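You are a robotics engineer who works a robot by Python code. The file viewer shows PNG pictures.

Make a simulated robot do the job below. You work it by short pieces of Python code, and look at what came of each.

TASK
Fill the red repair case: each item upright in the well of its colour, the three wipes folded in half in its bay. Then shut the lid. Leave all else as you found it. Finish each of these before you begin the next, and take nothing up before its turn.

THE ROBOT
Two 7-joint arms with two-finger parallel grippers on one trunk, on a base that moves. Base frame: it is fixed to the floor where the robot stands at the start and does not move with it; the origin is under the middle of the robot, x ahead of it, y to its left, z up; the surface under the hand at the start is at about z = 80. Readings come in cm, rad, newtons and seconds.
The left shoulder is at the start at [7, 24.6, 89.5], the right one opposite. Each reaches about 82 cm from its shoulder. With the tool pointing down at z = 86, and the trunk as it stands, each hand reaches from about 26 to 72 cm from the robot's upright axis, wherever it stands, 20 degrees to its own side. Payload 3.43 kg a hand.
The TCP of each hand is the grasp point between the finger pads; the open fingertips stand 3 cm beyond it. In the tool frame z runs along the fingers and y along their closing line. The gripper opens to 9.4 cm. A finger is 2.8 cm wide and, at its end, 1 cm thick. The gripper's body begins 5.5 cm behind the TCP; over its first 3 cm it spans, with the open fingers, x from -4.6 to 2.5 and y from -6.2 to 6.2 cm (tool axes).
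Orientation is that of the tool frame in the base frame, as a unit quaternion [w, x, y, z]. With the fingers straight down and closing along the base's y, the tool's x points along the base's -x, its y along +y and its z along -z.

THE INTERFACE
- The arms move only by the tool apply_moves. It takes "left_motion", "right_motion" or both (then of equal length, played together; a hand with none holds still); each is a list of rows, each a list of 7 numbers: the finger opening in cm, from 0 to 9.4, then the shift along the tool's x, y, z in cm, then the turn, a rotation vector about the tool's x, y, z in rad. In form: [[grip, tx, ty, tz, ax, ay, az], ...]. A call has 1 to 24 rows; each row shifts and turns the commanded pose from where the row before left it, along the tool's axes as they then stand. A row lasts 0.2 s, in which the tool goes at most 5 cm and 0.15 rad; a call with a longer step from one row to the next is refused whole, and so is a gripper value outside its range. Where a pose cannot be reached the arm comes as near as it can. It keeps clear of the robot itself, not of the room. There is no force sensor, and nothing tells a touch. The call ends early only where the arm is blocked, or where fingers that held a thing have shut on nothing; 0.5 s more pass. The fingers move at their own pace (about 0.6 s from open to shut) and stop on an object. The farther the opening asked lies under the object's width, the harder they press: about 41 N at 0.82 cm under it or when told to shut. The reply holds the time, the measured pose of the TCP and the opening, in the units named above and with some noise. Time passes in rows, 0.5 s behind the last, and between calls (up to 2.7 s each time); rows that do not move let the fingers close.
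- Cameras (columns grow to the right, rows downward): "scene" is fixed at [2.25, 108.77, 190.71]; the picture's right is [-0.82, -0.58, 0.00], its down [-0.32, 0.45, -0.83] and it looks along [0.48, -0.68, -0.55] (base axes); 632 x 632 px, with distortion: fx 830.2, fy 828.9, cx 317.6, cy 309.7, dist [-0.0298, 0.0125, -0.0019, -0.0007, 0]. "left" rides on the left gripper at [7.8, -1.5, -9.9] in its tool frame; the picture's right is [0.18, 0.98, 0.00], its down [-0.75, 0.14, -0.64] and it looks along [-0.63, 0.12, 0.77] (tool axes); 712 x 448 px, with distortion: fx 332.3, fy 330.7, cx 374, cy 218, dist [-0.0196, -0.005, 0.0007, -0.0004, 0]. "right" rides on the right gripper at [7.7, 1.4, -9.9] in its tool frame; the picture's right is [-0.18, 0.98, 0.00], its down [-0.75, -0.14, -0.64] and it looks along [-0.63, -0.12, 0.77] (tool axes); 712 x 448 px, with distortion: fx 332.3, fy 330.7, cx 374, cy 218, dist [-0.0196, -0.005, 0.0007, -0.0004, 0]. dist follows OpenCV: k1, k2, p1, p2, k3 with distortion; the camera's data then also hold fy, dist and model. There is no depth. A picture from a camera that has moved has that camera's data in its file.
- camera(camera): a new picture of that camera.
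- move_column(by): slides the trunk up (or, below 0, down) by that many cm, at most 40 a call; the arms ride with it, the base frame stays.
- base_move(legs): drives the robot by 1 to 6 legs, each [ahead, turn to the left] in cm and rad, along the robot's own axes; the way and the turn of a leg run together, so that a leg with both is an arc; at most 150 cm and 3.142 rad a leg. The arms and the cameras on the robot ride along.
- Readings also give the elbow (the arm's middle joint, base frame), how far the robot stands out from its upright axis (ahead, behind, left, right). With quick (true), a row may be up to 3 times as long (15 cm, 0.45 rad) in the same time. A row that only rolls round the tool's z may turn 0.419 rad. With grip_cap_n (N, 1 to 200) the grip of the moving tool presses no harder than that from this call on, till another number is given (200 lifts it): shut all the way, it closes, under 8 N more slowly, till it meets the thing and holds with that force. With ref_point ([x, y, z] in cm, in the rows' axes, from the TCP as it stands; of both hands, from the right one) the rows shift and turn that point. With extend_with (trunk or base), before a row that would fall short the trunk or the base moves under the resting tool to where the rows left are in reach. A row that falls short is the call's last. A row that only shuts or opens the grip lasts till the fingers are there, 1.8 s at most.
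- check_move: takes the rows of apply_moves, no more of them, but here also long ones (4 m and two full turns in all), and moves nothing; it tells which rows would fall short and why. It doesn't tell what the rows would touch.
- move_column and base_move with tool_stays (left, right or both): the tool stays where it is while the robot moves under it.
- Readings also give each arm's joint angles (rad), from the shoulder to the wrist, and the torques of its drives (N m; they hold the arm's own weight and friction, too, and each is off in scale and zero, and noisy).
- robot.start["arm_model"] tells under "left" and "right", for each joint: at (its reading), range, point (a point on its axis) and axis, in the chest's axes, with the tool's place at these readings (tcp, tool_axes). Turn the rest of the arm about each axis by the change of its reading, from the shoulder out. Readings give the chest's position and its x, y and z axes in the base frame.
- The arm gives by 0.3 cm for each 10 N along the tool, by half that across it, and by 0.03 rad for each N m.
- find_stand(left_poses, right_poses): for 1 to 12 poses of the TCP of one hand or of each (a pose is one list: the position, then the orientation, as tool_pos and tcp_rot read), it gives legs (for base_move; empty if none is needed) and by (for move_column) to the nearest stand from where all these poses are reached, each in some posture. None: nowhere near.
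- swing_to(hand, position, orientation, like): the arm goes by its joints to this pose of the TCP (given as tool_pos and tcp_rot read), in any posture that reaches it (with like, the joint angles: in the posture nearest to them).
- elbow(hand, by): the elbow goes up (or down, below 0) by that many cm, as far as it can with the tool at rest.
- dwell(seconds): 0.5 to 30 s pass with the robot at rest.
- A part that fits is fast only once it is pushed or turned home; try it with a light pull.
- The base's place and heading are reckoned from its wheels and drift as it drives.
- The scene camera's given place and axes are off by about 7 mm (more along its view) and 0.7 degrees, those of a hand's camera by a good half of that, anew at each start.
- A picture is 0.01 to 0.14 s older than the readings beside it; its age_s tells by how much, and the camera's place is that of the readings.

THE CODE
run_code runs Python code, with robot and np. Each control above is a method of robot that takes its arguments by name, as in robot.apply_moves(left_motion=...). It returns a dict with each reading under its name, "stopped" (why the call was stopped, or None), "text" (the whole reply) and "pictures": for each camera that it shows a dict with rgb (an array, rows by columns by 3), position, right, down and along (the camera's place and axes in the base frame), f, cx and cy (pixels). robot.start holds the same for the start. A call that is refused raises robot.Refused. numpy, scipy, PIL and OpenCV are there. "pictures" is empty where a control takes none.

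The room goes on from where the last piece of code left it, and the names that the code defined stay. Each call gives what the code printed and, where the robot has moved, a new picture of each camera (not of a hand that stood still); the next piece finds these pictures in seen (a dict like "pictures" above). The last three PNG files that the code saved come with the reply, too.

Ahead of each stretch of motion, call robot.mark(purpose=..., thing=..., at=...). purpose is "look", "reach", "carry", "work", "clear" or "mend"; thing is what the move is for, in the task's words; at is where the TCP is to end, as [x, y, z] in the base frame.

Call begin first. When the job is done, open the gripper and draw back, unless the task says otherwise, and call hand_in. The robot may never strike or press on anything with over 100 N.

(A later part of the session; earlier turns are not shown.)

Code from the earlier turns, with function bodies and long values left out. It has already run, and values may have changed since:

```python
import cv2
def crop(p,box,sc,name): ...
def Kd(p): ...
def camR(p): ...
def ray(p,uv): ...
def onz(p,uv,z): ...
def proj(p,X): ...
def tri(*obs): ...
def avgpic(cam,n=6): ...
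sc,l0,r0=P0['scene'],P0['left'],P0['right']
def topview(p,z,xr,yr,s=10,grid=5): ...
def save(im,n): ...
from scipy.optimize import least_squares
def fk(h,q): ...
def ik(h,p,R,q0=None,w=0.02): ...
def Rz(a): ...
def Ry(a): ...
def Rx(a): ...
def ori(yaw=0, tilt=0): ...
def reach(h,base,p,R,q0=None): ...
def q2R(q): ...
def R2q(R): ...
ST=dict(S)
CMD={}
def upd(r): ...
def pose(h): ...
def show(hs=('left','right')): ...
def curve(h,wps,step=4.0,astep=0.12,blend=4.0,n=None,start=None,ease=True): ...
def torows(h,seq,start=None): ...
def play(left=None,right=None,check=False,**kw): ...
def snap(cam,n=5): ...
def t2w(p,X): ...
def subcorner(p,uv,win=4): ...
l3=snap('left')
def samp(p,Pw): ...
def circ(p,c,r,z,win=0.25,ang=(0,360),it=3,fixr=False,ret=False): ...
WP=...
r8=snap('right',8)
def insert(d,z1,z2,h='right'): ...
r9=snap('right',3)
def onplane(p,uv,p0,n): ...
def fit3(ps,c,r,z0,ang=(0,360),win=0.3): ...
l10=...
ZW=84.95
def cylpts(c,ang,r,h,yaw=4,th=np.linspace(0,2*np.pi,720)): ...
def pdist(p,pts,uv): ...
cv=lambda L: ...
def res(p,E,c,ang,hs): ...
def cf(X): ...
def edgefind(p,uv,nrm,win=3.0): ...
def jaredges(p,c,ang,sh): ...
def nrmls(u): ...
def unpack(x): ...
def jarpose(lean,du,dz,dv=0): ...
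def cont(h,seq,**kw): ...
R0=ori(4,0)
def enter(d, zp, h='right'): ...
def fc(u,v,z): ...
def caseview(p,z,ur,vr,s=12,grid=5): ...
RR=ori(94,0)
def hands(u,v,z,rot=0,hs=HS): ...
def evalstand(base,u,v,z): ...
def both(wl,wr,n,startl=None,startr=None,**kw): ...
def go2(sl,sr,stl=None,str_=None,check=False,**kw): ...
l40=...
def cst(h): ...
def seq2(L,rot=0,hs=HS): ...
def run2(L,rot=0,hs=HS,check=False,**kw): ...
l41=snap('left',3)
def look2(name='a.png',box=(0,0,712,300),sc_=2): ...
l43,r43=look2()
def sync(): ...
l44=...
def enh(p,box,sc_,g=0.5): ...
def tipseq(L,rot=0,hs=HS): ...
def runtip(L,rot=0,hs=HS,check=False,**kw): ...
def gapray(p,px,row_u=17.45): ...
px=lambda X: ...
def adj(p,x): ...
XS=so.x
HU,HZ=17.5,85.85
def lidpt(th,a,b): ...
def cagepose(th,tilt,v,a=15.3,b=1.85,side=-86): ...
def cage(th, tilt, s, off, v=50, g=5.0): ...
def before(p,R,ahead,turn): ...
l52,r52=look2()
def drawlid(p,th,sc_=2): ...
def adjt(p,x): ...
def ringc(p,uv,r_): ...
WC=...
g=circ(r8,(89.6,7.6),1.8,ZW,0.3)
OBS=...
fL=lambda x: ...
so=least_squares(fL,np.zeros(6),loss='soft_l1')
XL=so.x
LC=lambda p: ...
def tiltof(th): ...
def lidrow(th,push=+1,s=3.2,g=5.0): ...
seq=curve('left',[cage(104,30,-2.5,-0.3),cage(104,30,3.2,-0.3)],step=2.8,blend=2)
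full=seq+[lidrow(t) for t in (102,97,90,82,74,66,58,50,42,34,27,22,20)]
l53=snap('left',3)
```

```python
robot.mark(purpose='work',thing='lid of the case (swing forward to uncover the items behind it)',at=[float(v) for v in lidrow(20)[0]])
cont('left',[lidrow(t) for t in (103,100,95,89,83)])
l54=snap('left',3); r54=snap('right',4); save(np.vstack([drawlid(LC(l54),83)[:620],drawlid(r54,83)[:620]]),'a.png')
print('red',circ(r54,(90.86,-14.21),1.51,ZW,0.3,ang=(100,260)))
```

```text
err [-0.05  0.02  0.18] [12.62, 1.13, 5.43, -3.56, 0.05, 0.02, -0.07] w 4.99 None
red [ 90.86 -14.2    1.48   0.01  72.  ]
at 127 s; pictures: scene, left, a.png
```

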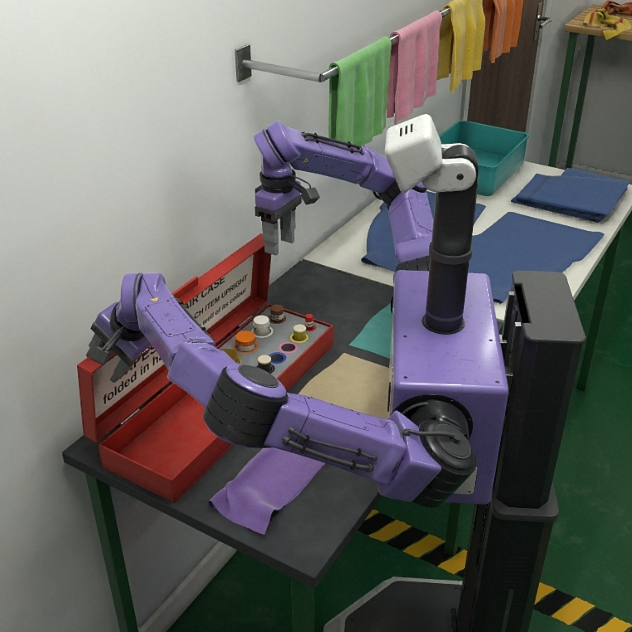

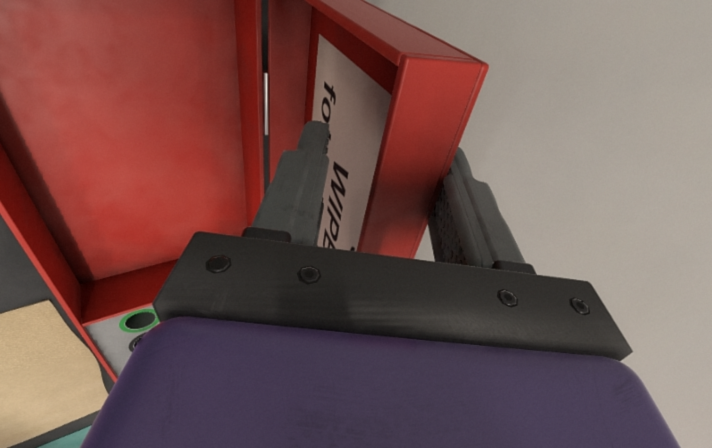

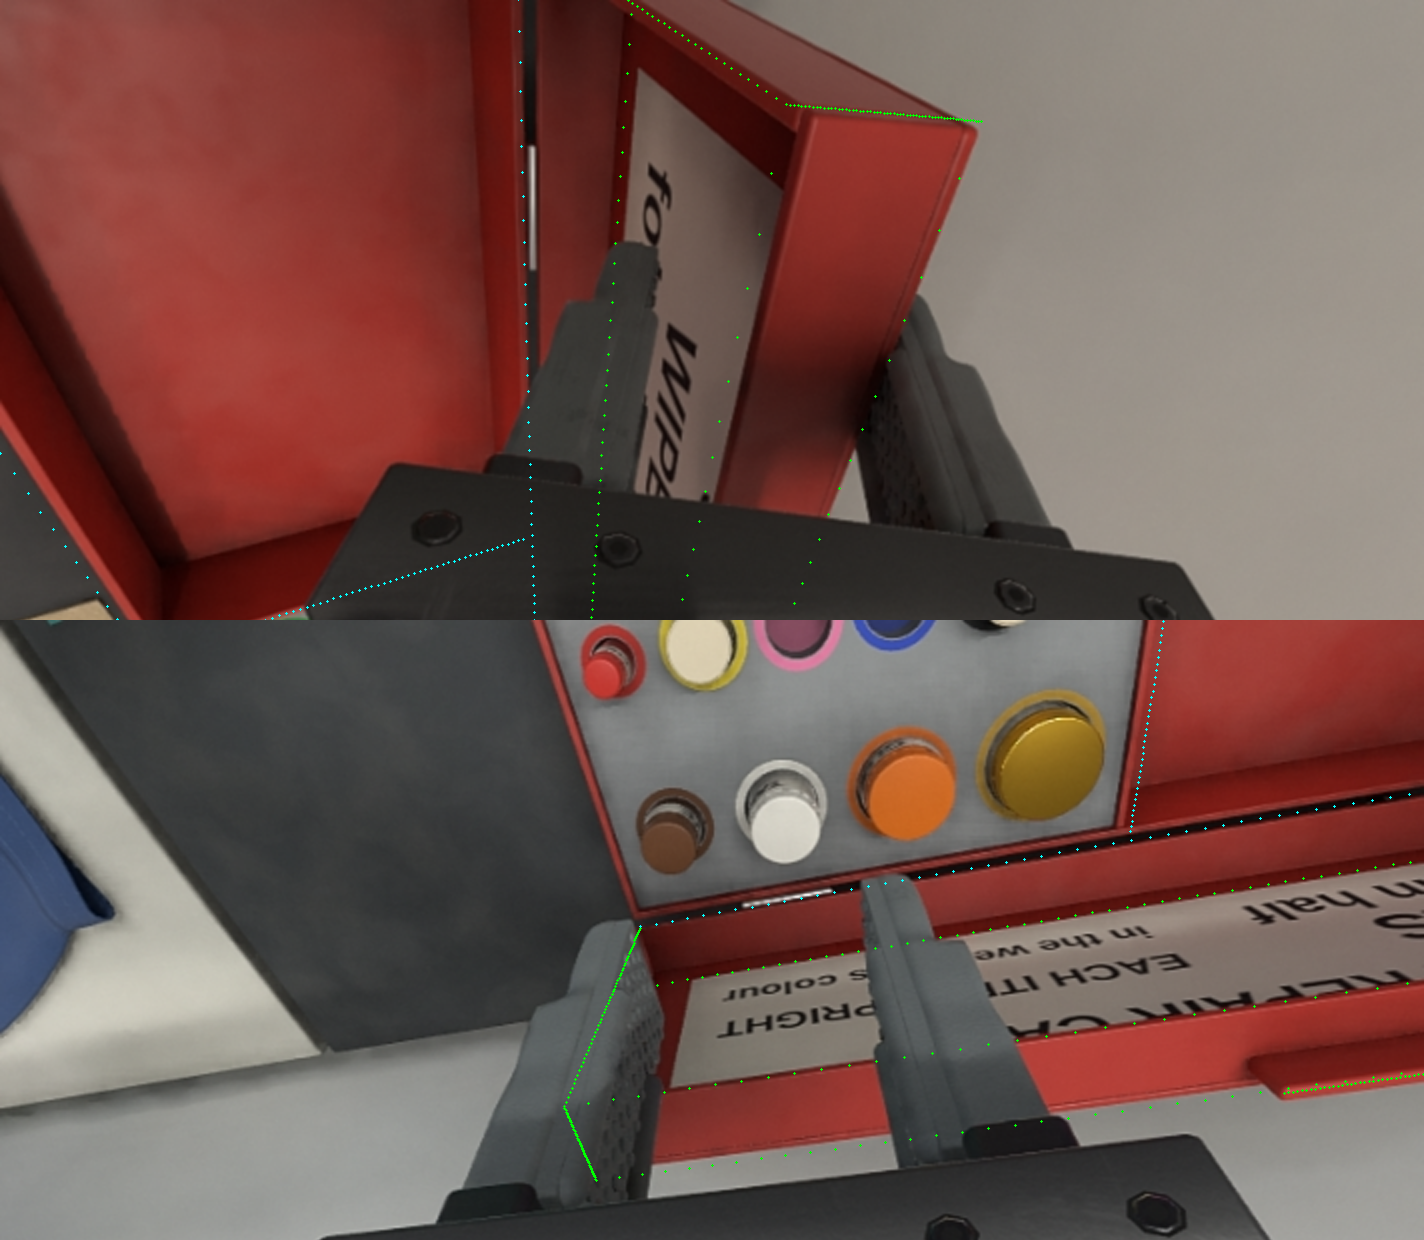

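```python
cont('left',[lidrow(t) for t in (79,73,66,59,52,45,38,32,27,23,21)])
l55=snap('left',3); r55=snap('right',6); s55=snap('scene',4)
save(np.vstack([drawlid(LC(l55),21)[:620],drawlid(r55,21)[:620]]),'a.png'); crop(s55,(40,250,340,520),4,'b.png'); show()
```

```text
err [-0.01  0.07  0.01] [10.03, -0.94, 6.23, -1.06, -1.29, -0.18, -0.03] w 4.98 None
left [85.03 32.98 93.09] z-axis [ 0.81  0.06 -0.58] y-axis [0.58 0.04 0.81] w 4.98 q [ 2.06  0.74  1.02  2.3  -2.23 -1.03  0.29] elb [48.2, 54.7, 116.4]
right [ 93.98  -8.11 110.58] z-axis [ 0.  0. -1.] y-axis [-0.06  1.    0.  ] w 4.82 q [ 2.8   1.35  0.95  2.02  0.03 -2.65  2.28] elb [81.4, -35.4, 114.6]
t 129.3 stopped None chest [45.12, 4.05, 106.92] base [45.15, 4.34, 0.53] out [54.0, 27.0, 50.0, 60.0]
at 129 s; pictures: scene, left, a.png, b.png
```

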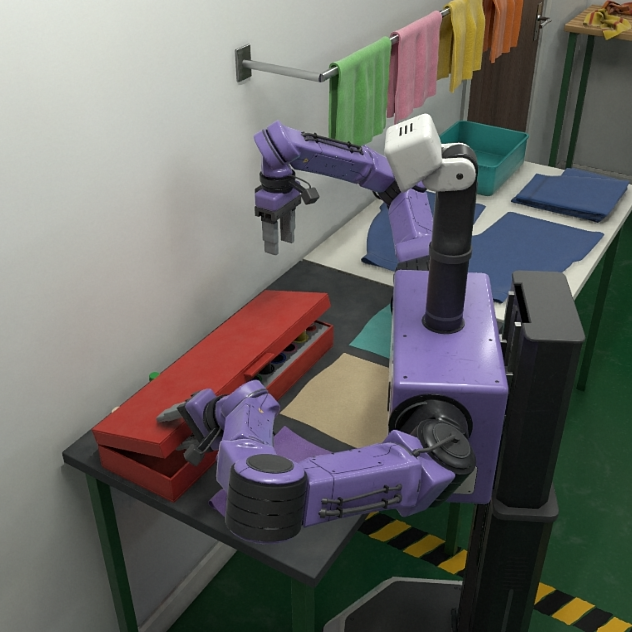

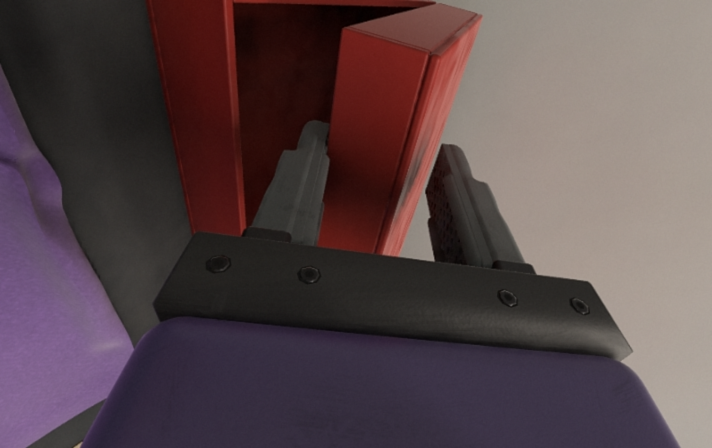

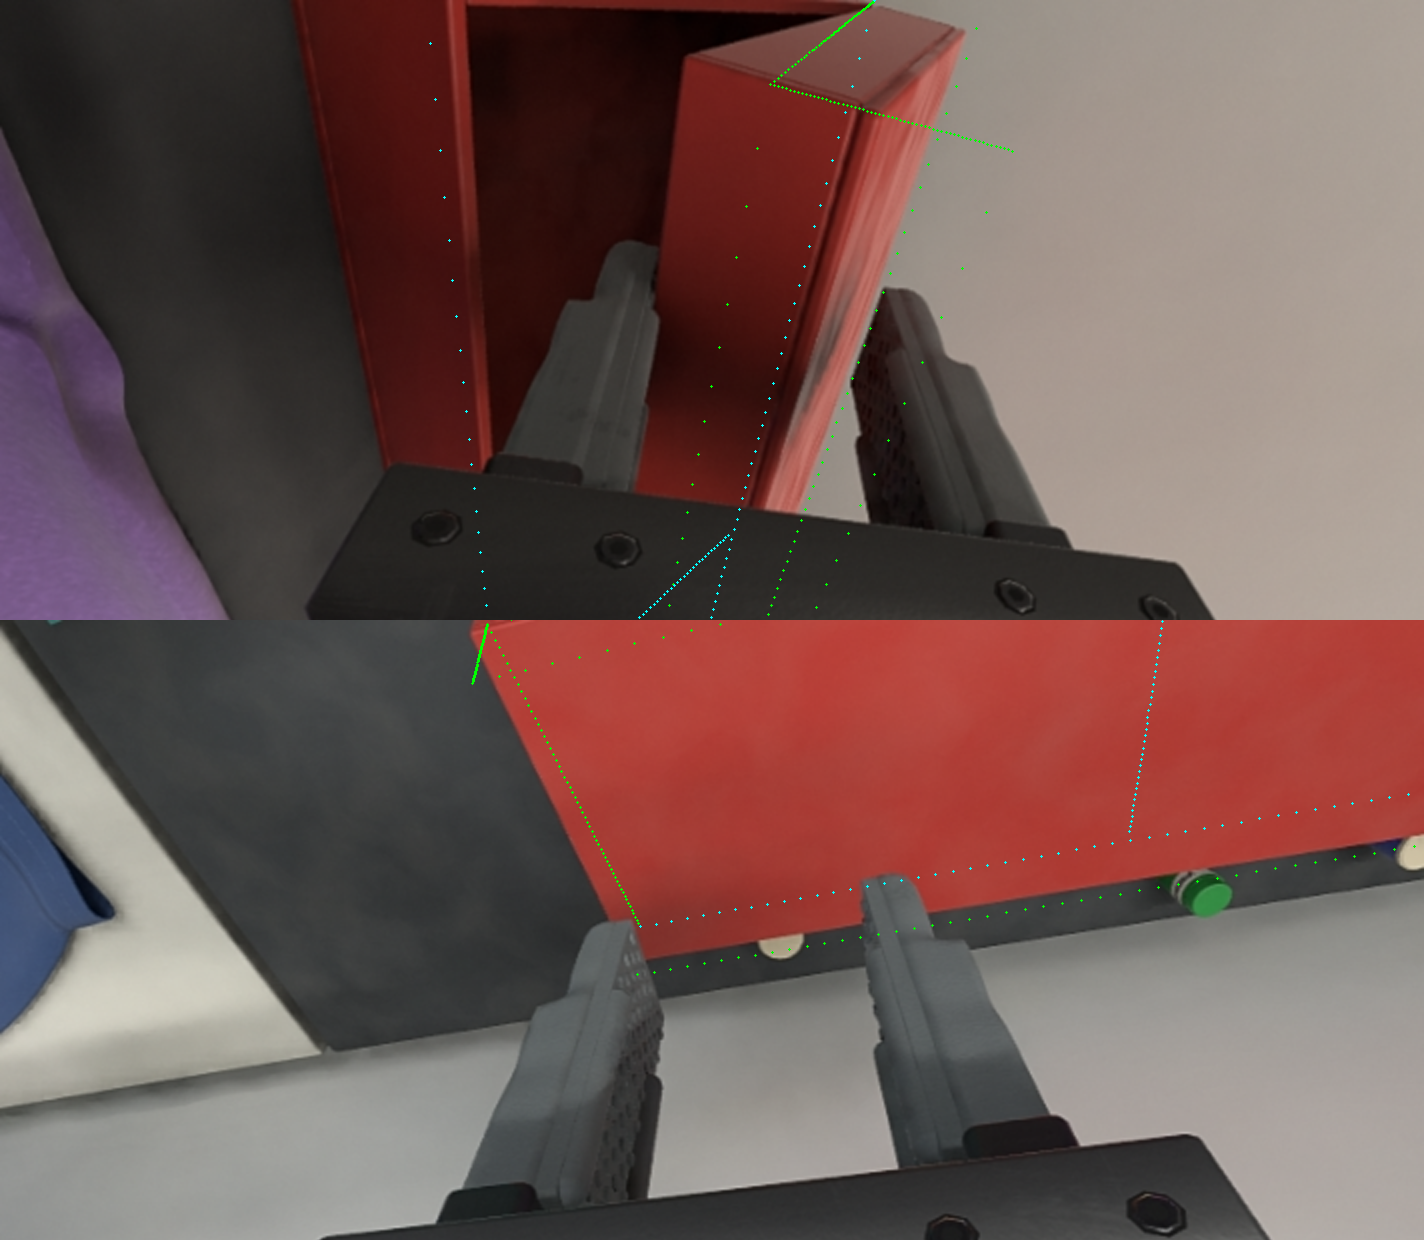

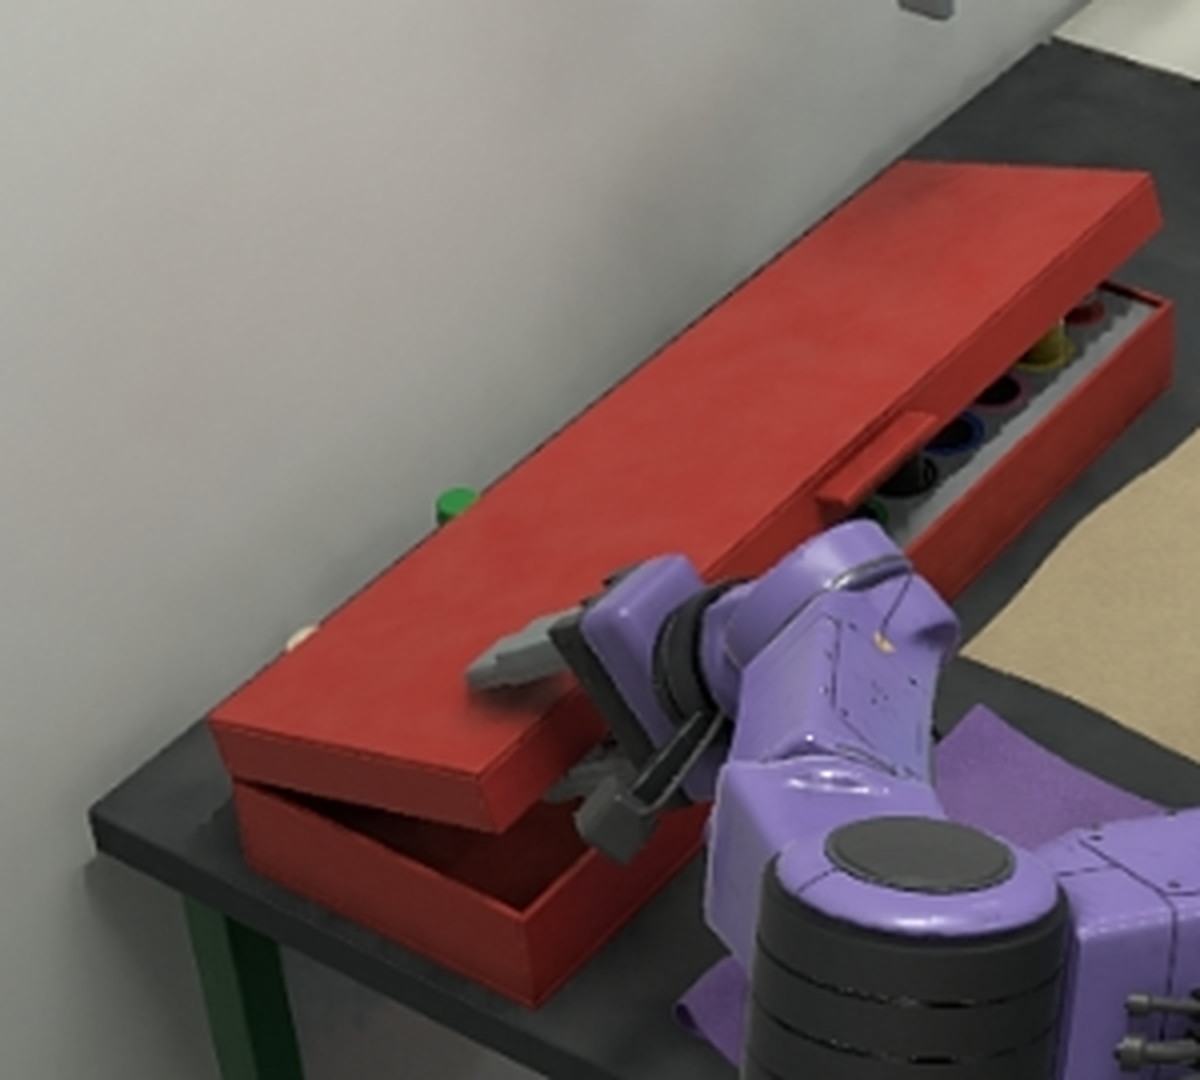

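```python
s55c=adj(s55,XS)
gt,e=tri((r55,(604,137)),(s55c,(154,374.7))); print('green',cf(gt),e)
print('pink',circ(r55,onz(r55,(390,160),84.2),1.4,84.2,0.4,ang=(-70,70),fixr=True),'blue',cf(onz(r55,(710,116),84.2)))
o=circ(r55,onz(r55,(390,160),84.2),1.4,84.2,0.4,ang=(-70,70),fixr=True); PK=np.r_[o[:2],84.2]; print(cf(PK))
robot.mark(purpose='reach',thing='pink item (spool)',at=[float(PK[0]),float(PK[1]),85.2])
tgt=PK+[0,0,5.0]
seq=curve('right',[(tgt+[-1,0,9],R0,4.8),(tgt,R0,4.8)],step=4,blend=5)
c=play(right=seq,check=True)
if 'every row' in c['text']:
    r=play(right=seq); show(['right']); r56=snap('right',6)
    print([ (z,circ(r56,PK,1.4,z,0.5)) for z in (83.9,84.2,84.5)])
    crop(r56,(270,40,490,260),4,'a.png')
```

```text
green [22.92 33.35 84.44] [0.32, 0.32]
pink [107.01  -7.89   1.4    0.01  72.  ] blue [22.13 45.13 84.2 ]
[20.84  7.76 84.2 ]
every row is in reach
right err [ 0.01  0.01 -0.03] [0.11 0.   0.01] w 4.82
right [107.02  -7.88  89.17] z-axis [-0.  0. -1.] y-axis [-0.07  1.    0.  ] w 4.82 q [ 2.13  1.33  0.97  1.79 -0.89 -1.8   1.44] elb [85.0, -33.1, 110.4]
t 131.3 stopped None chest [45.12, 4.04, 106.96] base [45.15, 4.34, 0.53] out [54.0, 27.0, 50.0, 59.0]
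[(83.9, array([107.39,  -7.83,   1.43,   0.01,  49.  ])), (84.2, array([107.23,  -7.81,   1.4 ,   0.01,  50.  ])), (84.5, array([107.07,  -7.8 ,   1.37,   0.01,  50.  ]))]
at 131 s; pictures: scene, right, a.png
```

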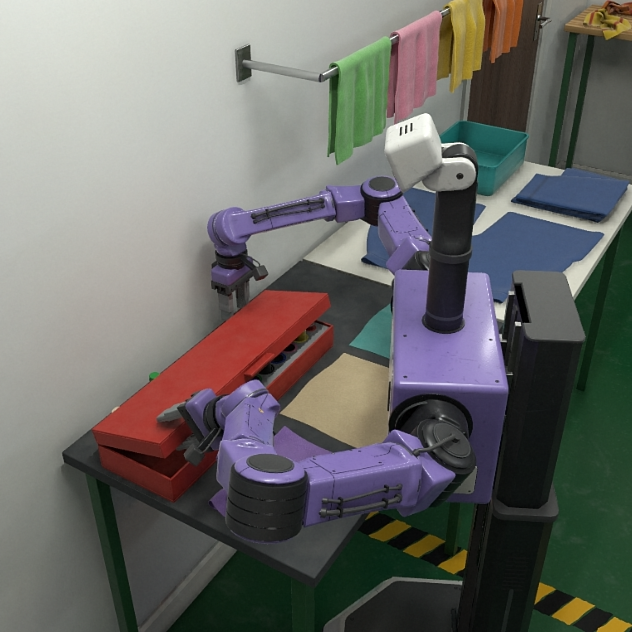

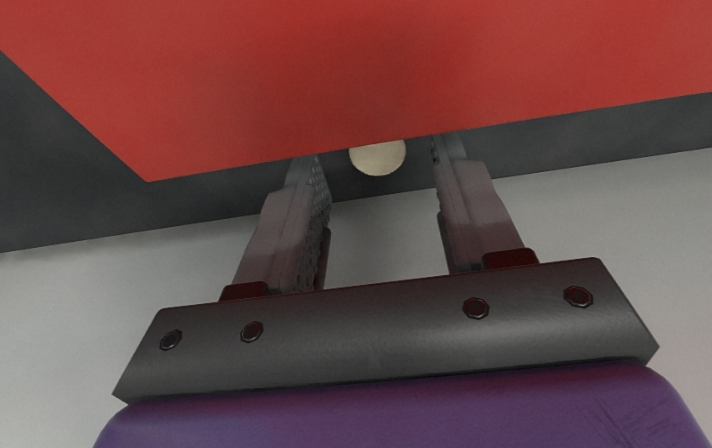

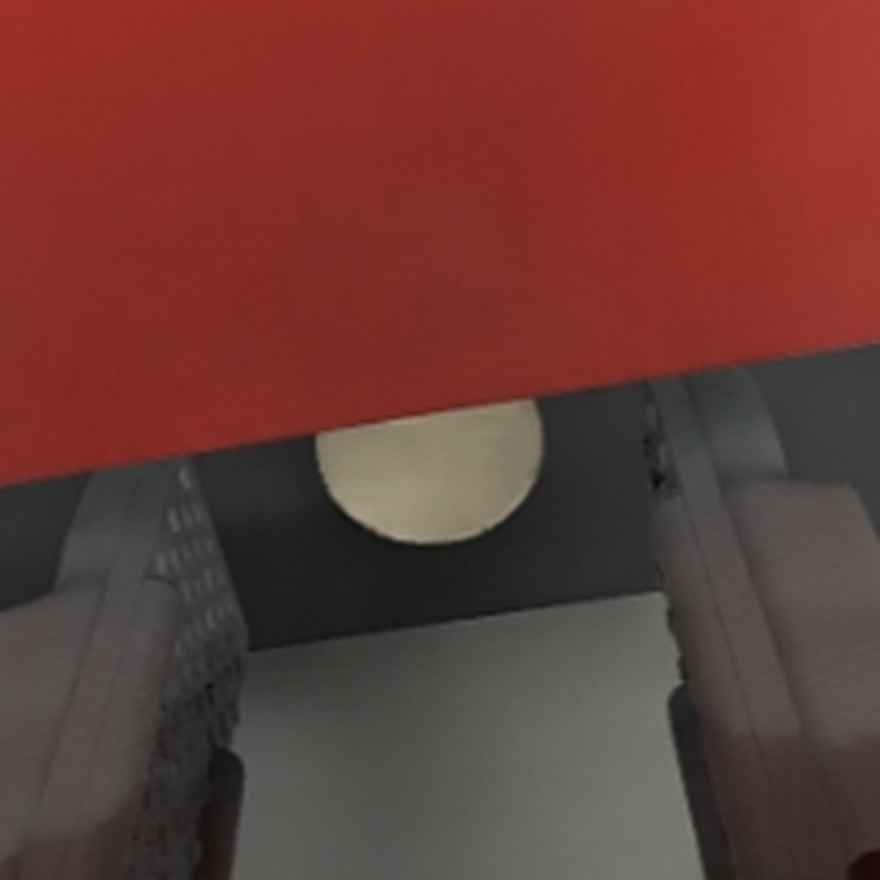

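```python
G=np.array([107.23,-7.88,85.2])
seq=curve('right',[(G,R0,4.8)],step=2.0); seq+=[(G,R0,0.0)]
r=play(right=seq,grip_cap_n=18); r57=snap('right',3); Pg=r57['tool'][0]; print(ST['right_joint torques'])
```

```text
right err [-0.03 -0.06  0.  ] [ 0.11  0.   -0.1 ] w 2.7
[11.6, -5.43, 8.32, -0.18, -0.18, 0.16, 0.07]
at 134 s; pictures: scene, right
```

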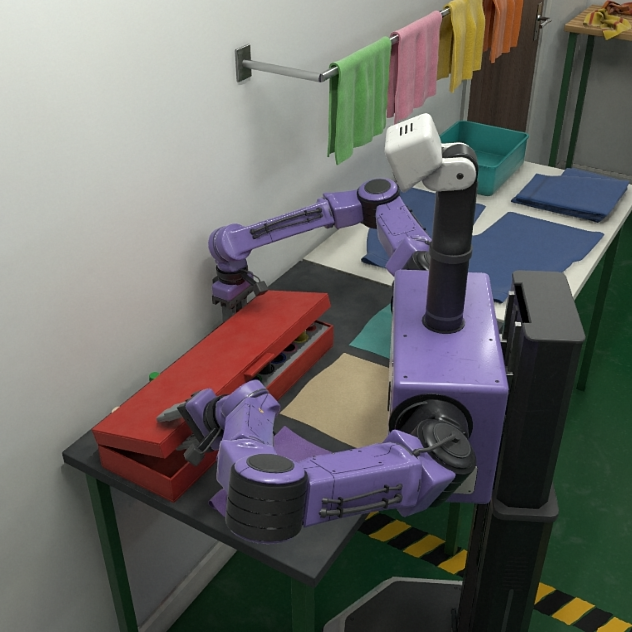

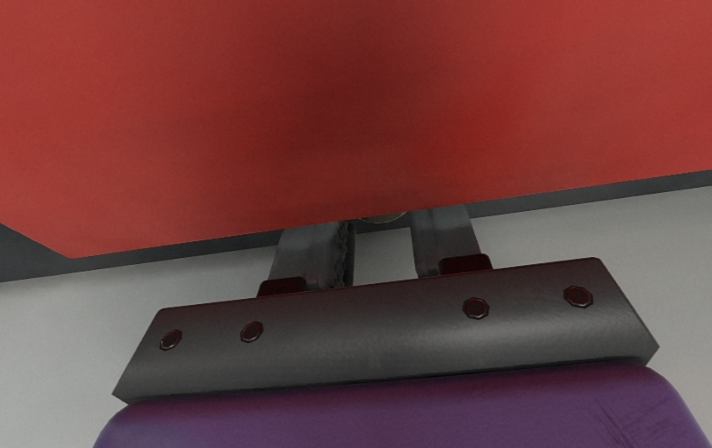

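```python
SP=fc(13.5,-9,Pg[2]+0.08)
robot.mark(purpose='carry',thing='pink item (spool), set beside the case while the lid is down',at=[float(v) for v in SP])
seq=curve('right',[(fc(21.5,7.7,87.8),R0,0),(fc(21.5,-9,87.8),R0,0),(SP+[0,0,2.2],R0,0),(SP+[0,0,0.5],R0,0)],step=3.6,blend=3.0)+[(SP,R0,0.0)]
c=play(right=seq,check=True)
r=play(right=seq); r58=snap('right',3); crop(r58,(270,40,490,260),4,'a.png')
```

```text
every row is in reach
right err [ 0.01 -0.01  0.06] [-0.46  0.1   0.01] w 2.69
at 136 s; pictures: scene, right, a.png
```

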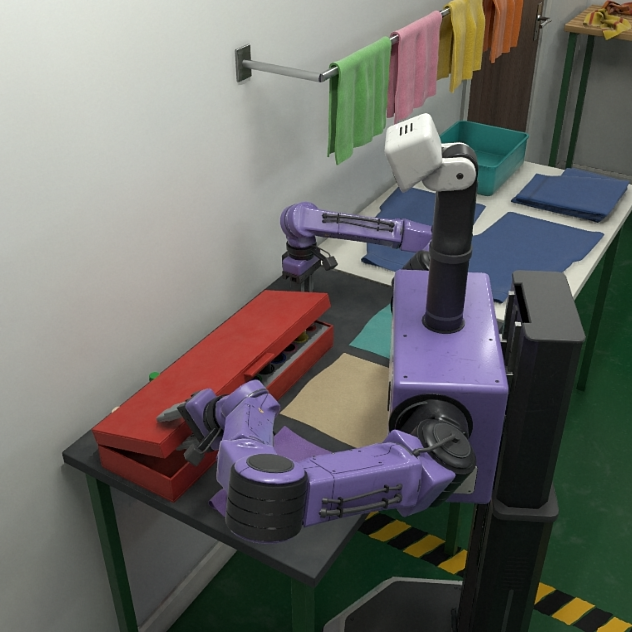

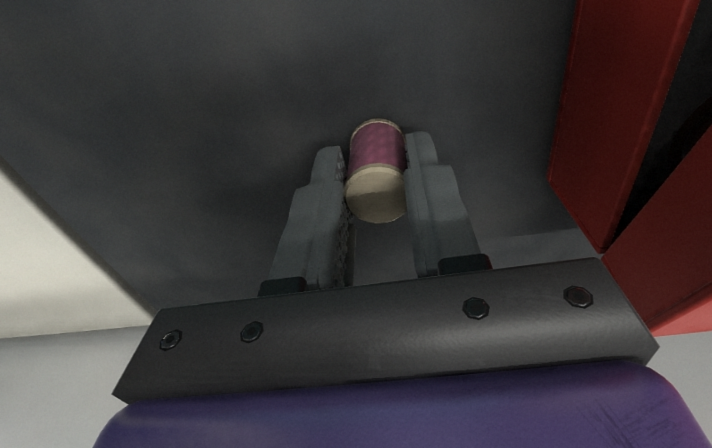

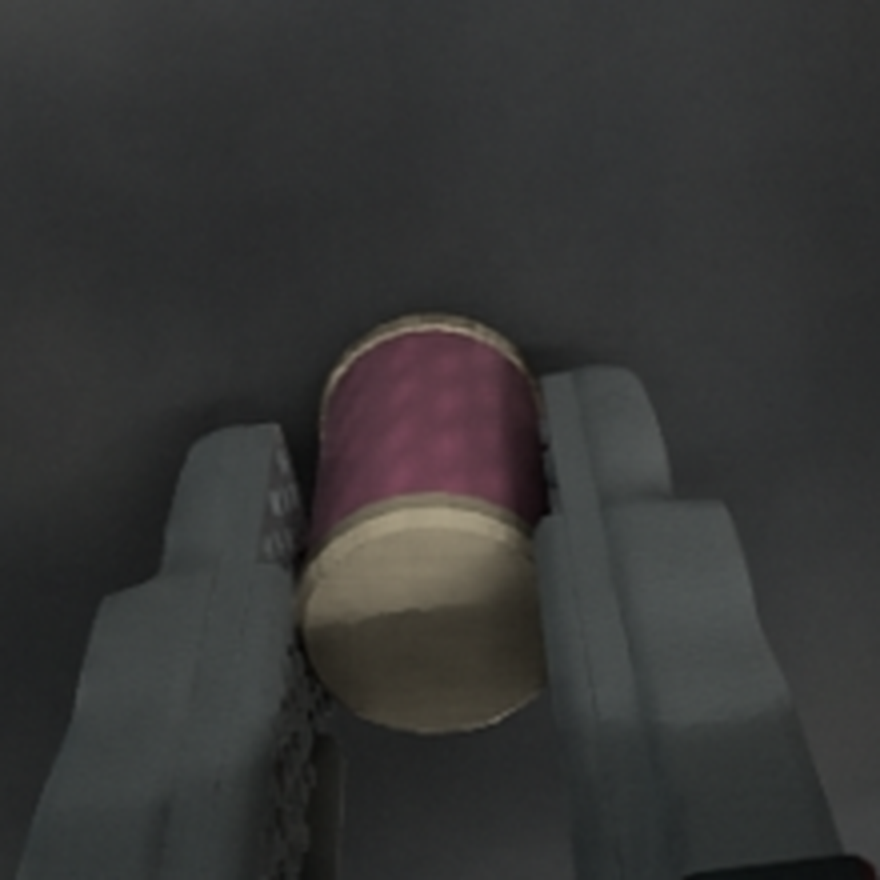

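```python
robot.mark(purpose='clear',thing='pink item (spool)',at=[float(SP[0]),float(SP[1]),90])
p,R,_=CMD['right']; cont('right',[(p,R,4.2)])
robot.mark(purpose='reach',thing='green item',at=[float(v) for v in fc(22.9,33.4,85)])
seq=curve('right',[(p+[0,0,4.6],R0,4.2),(fc(22,-5,91),R0,4.2),(fc(22.7,33.3,90.5),R0,4.2)],step=4.2,blend=2.5,start=(p,R))
t=robot.check_move(right_motion=torows('right',seq,start=(p,R)))['text']; print(t,len(seq))
if 'every row' in t:
    cont('right',seq); show(['right']); r59=snap('right',6)
    for z in(84.4,84.8,85.2): print(z,[cf(np.r_[o[:2],o[2]]) for o in [circ(q,onz(q,proj(q,gt),z),1.1,z,0.45) for q in(r59,r55)]])
    crop(r59,(270,40,712,260),3,'a.png')
```

```text
err [ 0.01 -0.01  0.05] [4.25, -7.48, 8.18, 2.07, -0.13, 0.01, -0.05] w 4.18 None
every row is in reach 14
err [-0.06  0.08 -0.13] [18.23, -0.82, 7.59, -2.48, -0.19, 0.05, -0.09] w 4.18 None
right [107.03  17.79  90.37] z-axis [-0.   -0.01 -1.  ] y-axis [-0.07  1.   -0.01] w 4.18 q [ 1.9   0.53  1.12  1.27 -0.7  -1.69  1.62] elb [91.7, -11.5, 114.0]
t 139.8 stopped None chest [45.11, 4.04, 106.85] base [45.15, 4.34, 0.53] out [66.0, 27.0, 50.0, 45.0]
84.4 [array([22.88, 33.42,  1.36]), array([23.01, 33.47,  1.1 ])]
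84.8 [array([22.68, 33.45,  1.33]), array([22.75, 33.21,  1.09])]
85.2 [array([22.77, 33.44,  1.05]), array([22.5 , 32.95,  1.08])]
at 140 s; pictures: scene, right, a.png
```

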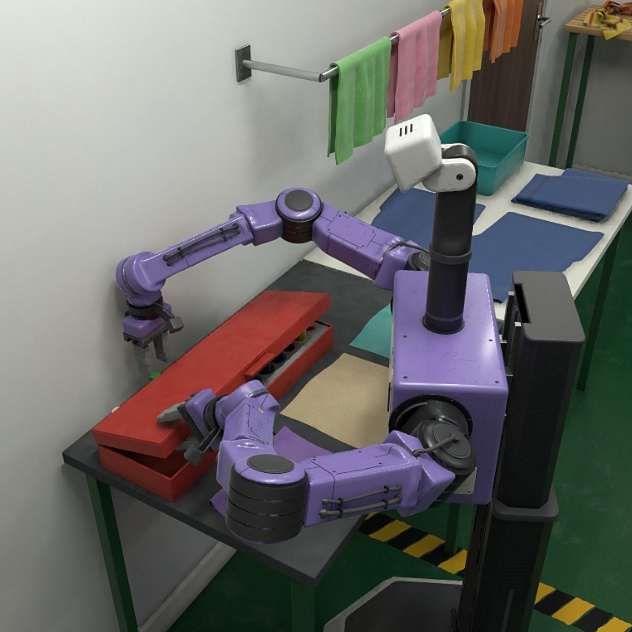

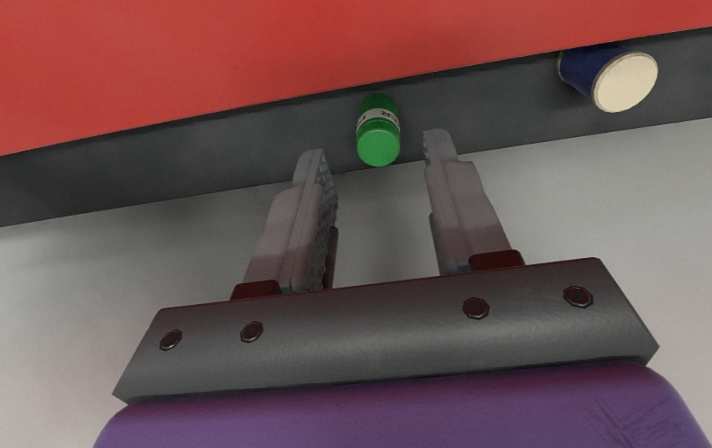

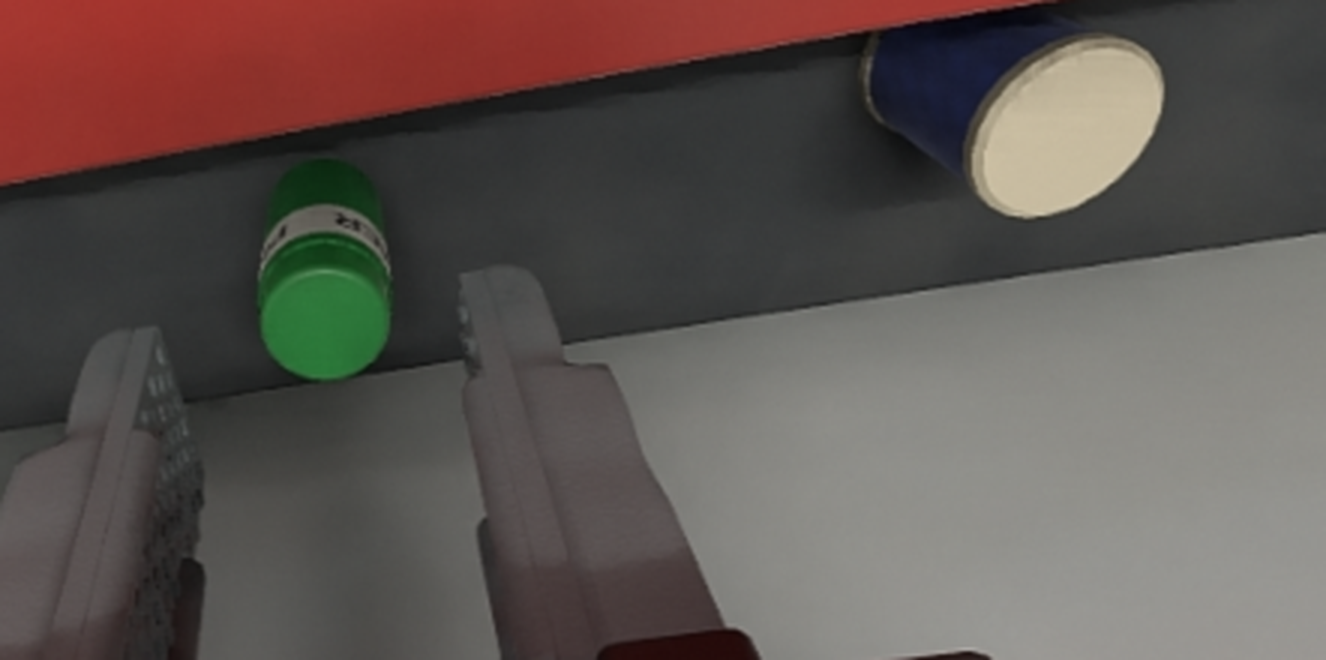

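```python
o=circ(r59,onz(r59,(377.8,147.2),84.45),1.1,84.45,0.15); f=circ(r59,o[:2],1.2,79.65,0.25,ang=(115,245)); print('top',o,cf(np.r_[o[:2],0]),'foot',f)
for z in (83.9,84.2,84.5): b=circ(r59,onz(r59,(625,81.5),z),1.4,z,0.2); print('blue',z,b,cf(np.r_[b[:2],z]))
G=np.r_[(o[:2]+f[:2])/2+[-0.08,-0.07],84.7]; print(G,cf(G))
seq=curve('right',[(G+[0,0,3],R0,4.2),(G,R0,4.2)],step=2.4,blend=1); seq+=[(G,R0,0.0)]
r=play(right=seq,grip_cap_n=22); r60=snap('right',3); Pg=r60['tool'][0]; print(ST['right_joint torques'])
```

```text
top [107.55  17.81   1.11   0.01  69.  ] [23.16 33.37  0.  ] foot [107.47  17.81   1.19   0.01  72.  ]
blue 83.9 [105.66  29.97   1.43   0.01  72.  ] [22.13 45.62 83.9 ]
blue 84.2 [105.55  29.76   1.4    0.01  72.  ] [22.   45.43 84.2 ]
blue 84.5 [105.43  29.55   1.37   0.01  72.  ] [21.87 45.23 84.5 ]
[107.43  17.74  84.7 ] [23.04 33.31 84.7 ]
right err [ 0.04 -0.    0.02] [ 0.01 -0.23  0.01] w 2.27
[18.83, -1.18, 6.83, -2.14, -0.02, -0.06, -0.08]
at 142 s; pictures: scene, right
```

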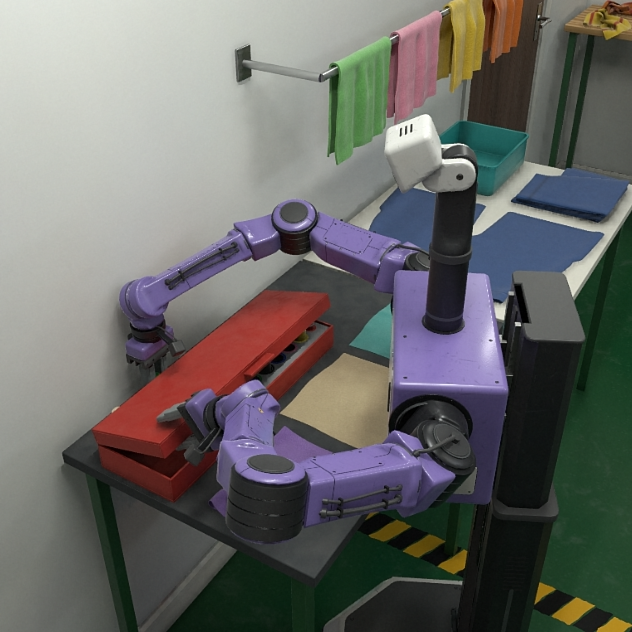

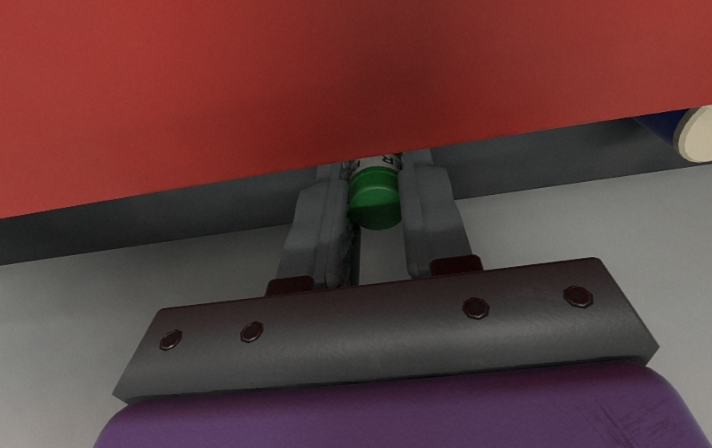

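```python
SG=fc(21.5,-9,Pg[2]+0.08)
robot.mark(purpose='carry',thing='green item, set beside the case while the lid is down',at=[float(v) for v in SG])
seq=curve('right',[(fc(22.8,33,86.7),R0,0),(fc(22.2,-3,86.7),R0,0),(SG+[0,0,1.7],R0,0),(SG+[0,0,0.4],R0,0)],step=3.6,blend=1.5)+[(SG,R0,0.0)]
c=play(right=seq,check=True)
r=play(right=seq); r61=snap('right',3); crop(r61,(270,40,490,260),4,'a.png')
```

```text
every row is in reach
right err [ 0.07 -0.05 -0.06] [0.23 0.12 0.01] w 2.27
at 146 s; pictures: scene, right, a.png
```

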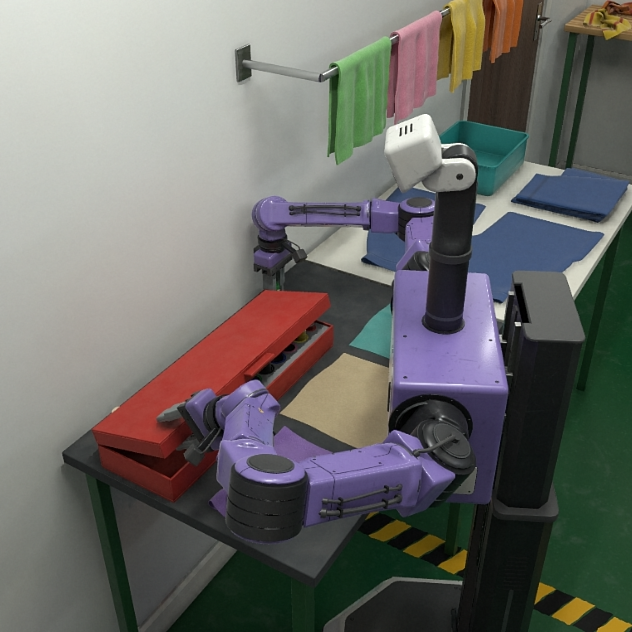

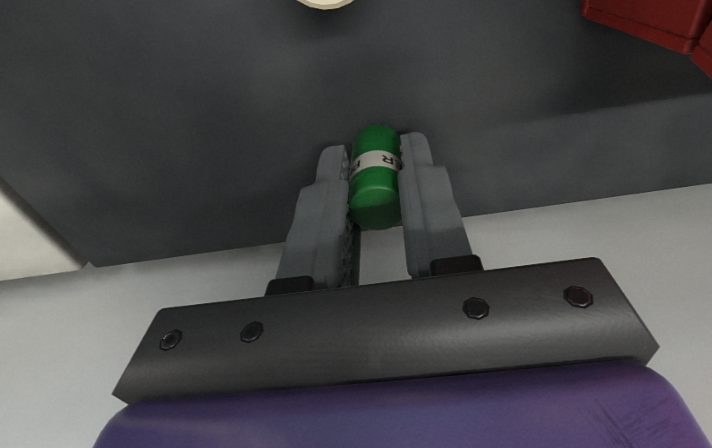

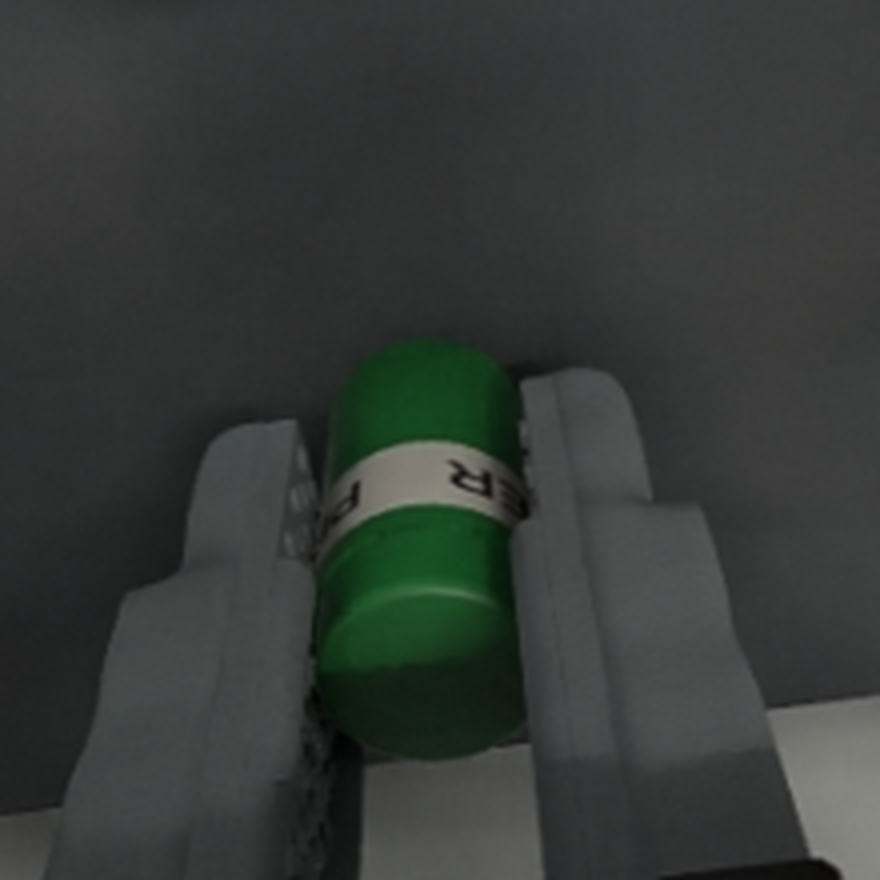

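```python
robot.mark(purpose='clear',thing='green item',at=[float(SG[0]),float(SG[1]),89.5])
p,R,_=CMD['right']; cont('right',[(p,R,3.8)])
B=np.array([105.55,29.76])
robot.mark(purpose='reach',thing='blue item (spool)',at=[105.5,29.7,85.2])
seq=curve('right',[(p+[0,0,5.2],R0,3.8),(fc(22,0,90),R0,4.6),(np.r_[B+[-0.05,-0.1],89.2],R0,4.6)],step=4.2,blend=1.8,start=(p,R))
full=seq+[(np.r_[B+[-0.05,-0.1],85.2],R0,4.6)]
t=robot.check_move(right_motion=torows('right',full,start=(p,R)))['text']; print(t,len(seq))
if 'every row' in t:
    cont('right',seq); show(['right']); r62=snap('right',6)
    o=circ(r62,B,1.4,84.2,0.3); print(o)
    crop(r62,(270,40,712,260),3,'a.png')
```

```text
err [ 0.07 -0.06 -0.19] [7.5, -7.55, 8.37, 0.02, -0.07, -0.05, 0.04] w 3.78 None
every row is in reach 16
err [-0.01 -0.06  0.02] [20.91, 0.88, 5.21, -2.36, -0.2, 0.04, -0.1] w 4.58 None
right [105.49  29.6   89.22] z-axis [-0.  0. -1.] y-axis [-0.07  1.    0.  ] w 4.58 q [ 1.75  0.1   1.19  0.75 -0.64 -1.75  1.59] elb [88.6, 0.7, 110.9]
t 150.3 stopped None chest [45.11, 4.06, 106.85] base [45.15, 4.34, 0.53] out [71.0, 27.0, 50.0, 33.0]
[105.55  29.73   1.4    0.01  71.  ]
at 150 s; pictures: scene, right, a.png
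```

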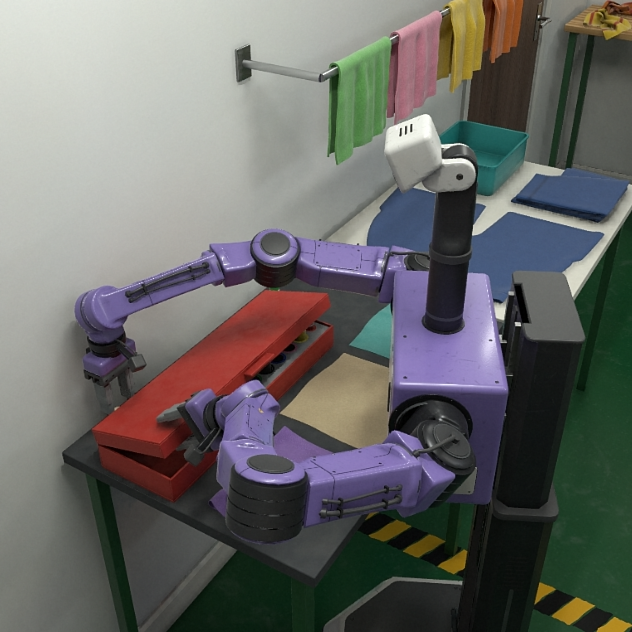

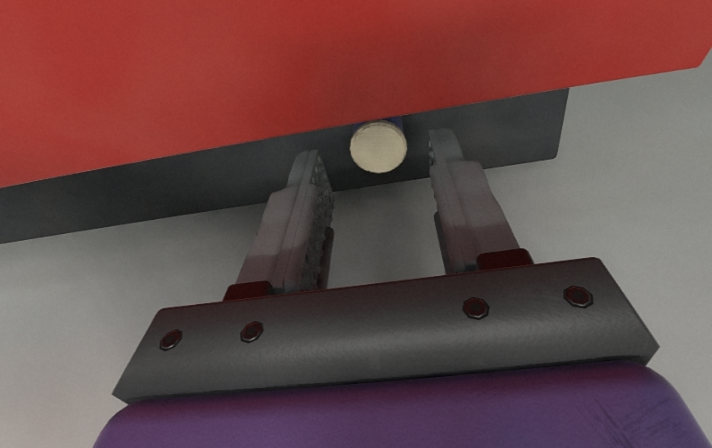

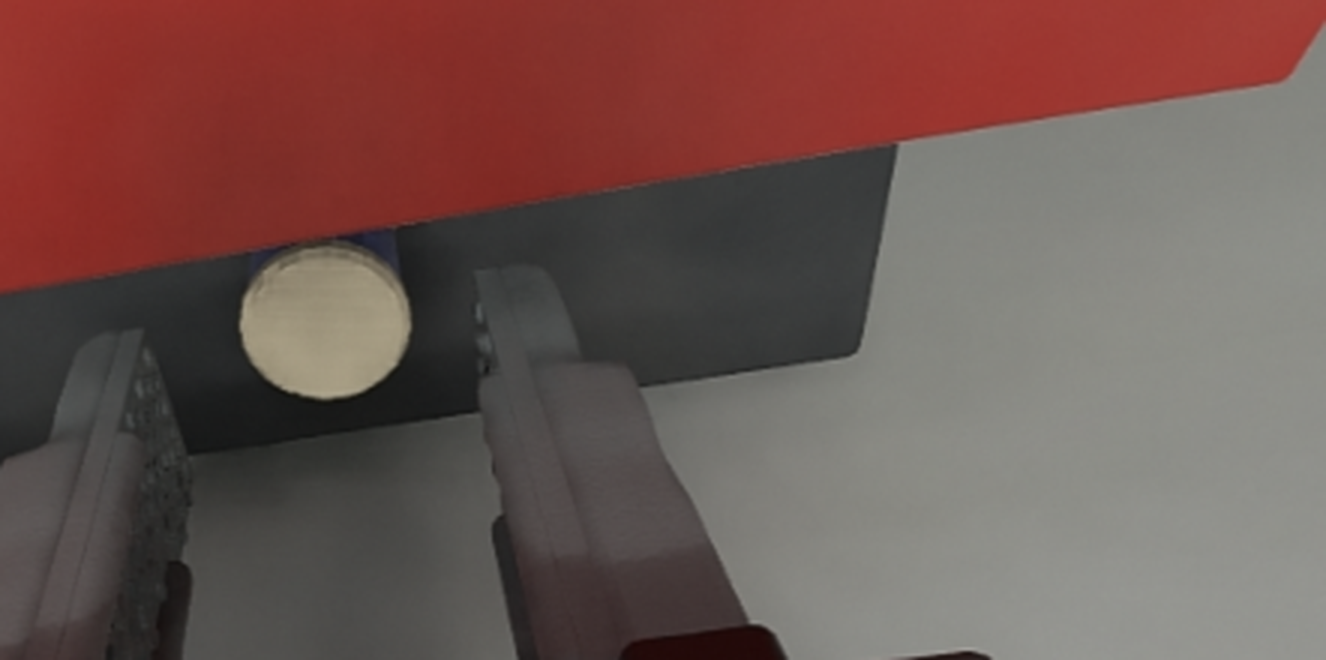

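```python
G=np.array([105.52,29.66,85.2])
seq=curve('right',[(G,R0,4.6)],step=2.0); seq+=[(G,R0,0.0)]
r=play(right=seq,grip_cap_n=18); r63=snap('right',3); Pg=r63['tool'][0]; PgB=Pg.copy()
if 2.55<ST['right_gripper_width']<2.85:
    robot.mark(purpose='carry',thing='blue item (spool)',at=[90.2,-0.95,88.4])
    seq=curve('right',[(fc(22.3,43.5,92),R0,0),(fc(19,37,102),ori(30,0),0),(fc(3.5,21,109),RR,0)],step=4,astep=0.14,blend=4)
    c=play(right=seq,check=True)
    if 'every row' in c['text']:
        r=play(right=seq); show(['right']); r64=snap('right',3)
```

```text
right err [0.1  0.01 0.03] [-0.23 -0.01  0.13] w 2.69
every row is in reach
right err [-0.12 -0.09 -0.09] [ 0.33 -0.15 -0.11] w 2.69
right [ 88.68   4.01 108.91] z-axis [ 0.    0.01 -1.  ] y-axis [-1.   -0.07 -0.  ] w 2.69 q [ 2.24  1.07  1.5   2.07 -0.15 -2.35  0.83] elb [86.9, -27.8, 116.9]
t 157.1 stopped None chest [45.11, 4.05, 106.82] base [45.15, 4.34, 0.53] out [54.0, 27.0, 50.0, 55.0]
at 157 s; pictures: scene, right
```

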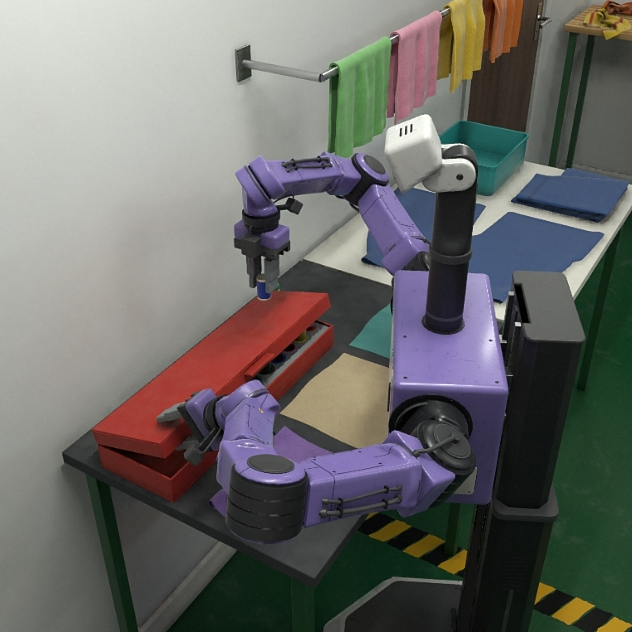

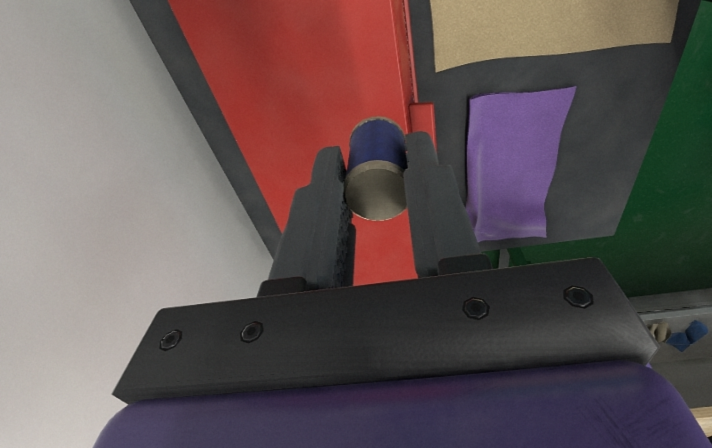

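```python
robot.mark(purpose='work',thing='lid of the case (open it again)',at=[float(v) for v in cage(104,30,3.2,-0.3)[0]])
seq=[lidrow(t) for t in (24,29,36,44,52,60,67,73,79,85,91,96,100,103)]+[cage(104,30,3.2,-0.3)]
t=robot.check_move(left_motion=torows('left',seq,cst('left')))['text']; print(t)
if 'every row' in t:
    cont('left',seq); l65=snap('left',3); save(drawlid(LC(l65),104)[:620],'a.png')
```

```text
every row is in reach
err [ 0.    0.04 -0.01] [15.36, 1.78, 4.83, -4.48, -0.54, 0.23, -0.04] w 4.98 None
at 161 s; pictures: scene, left, a.png
```

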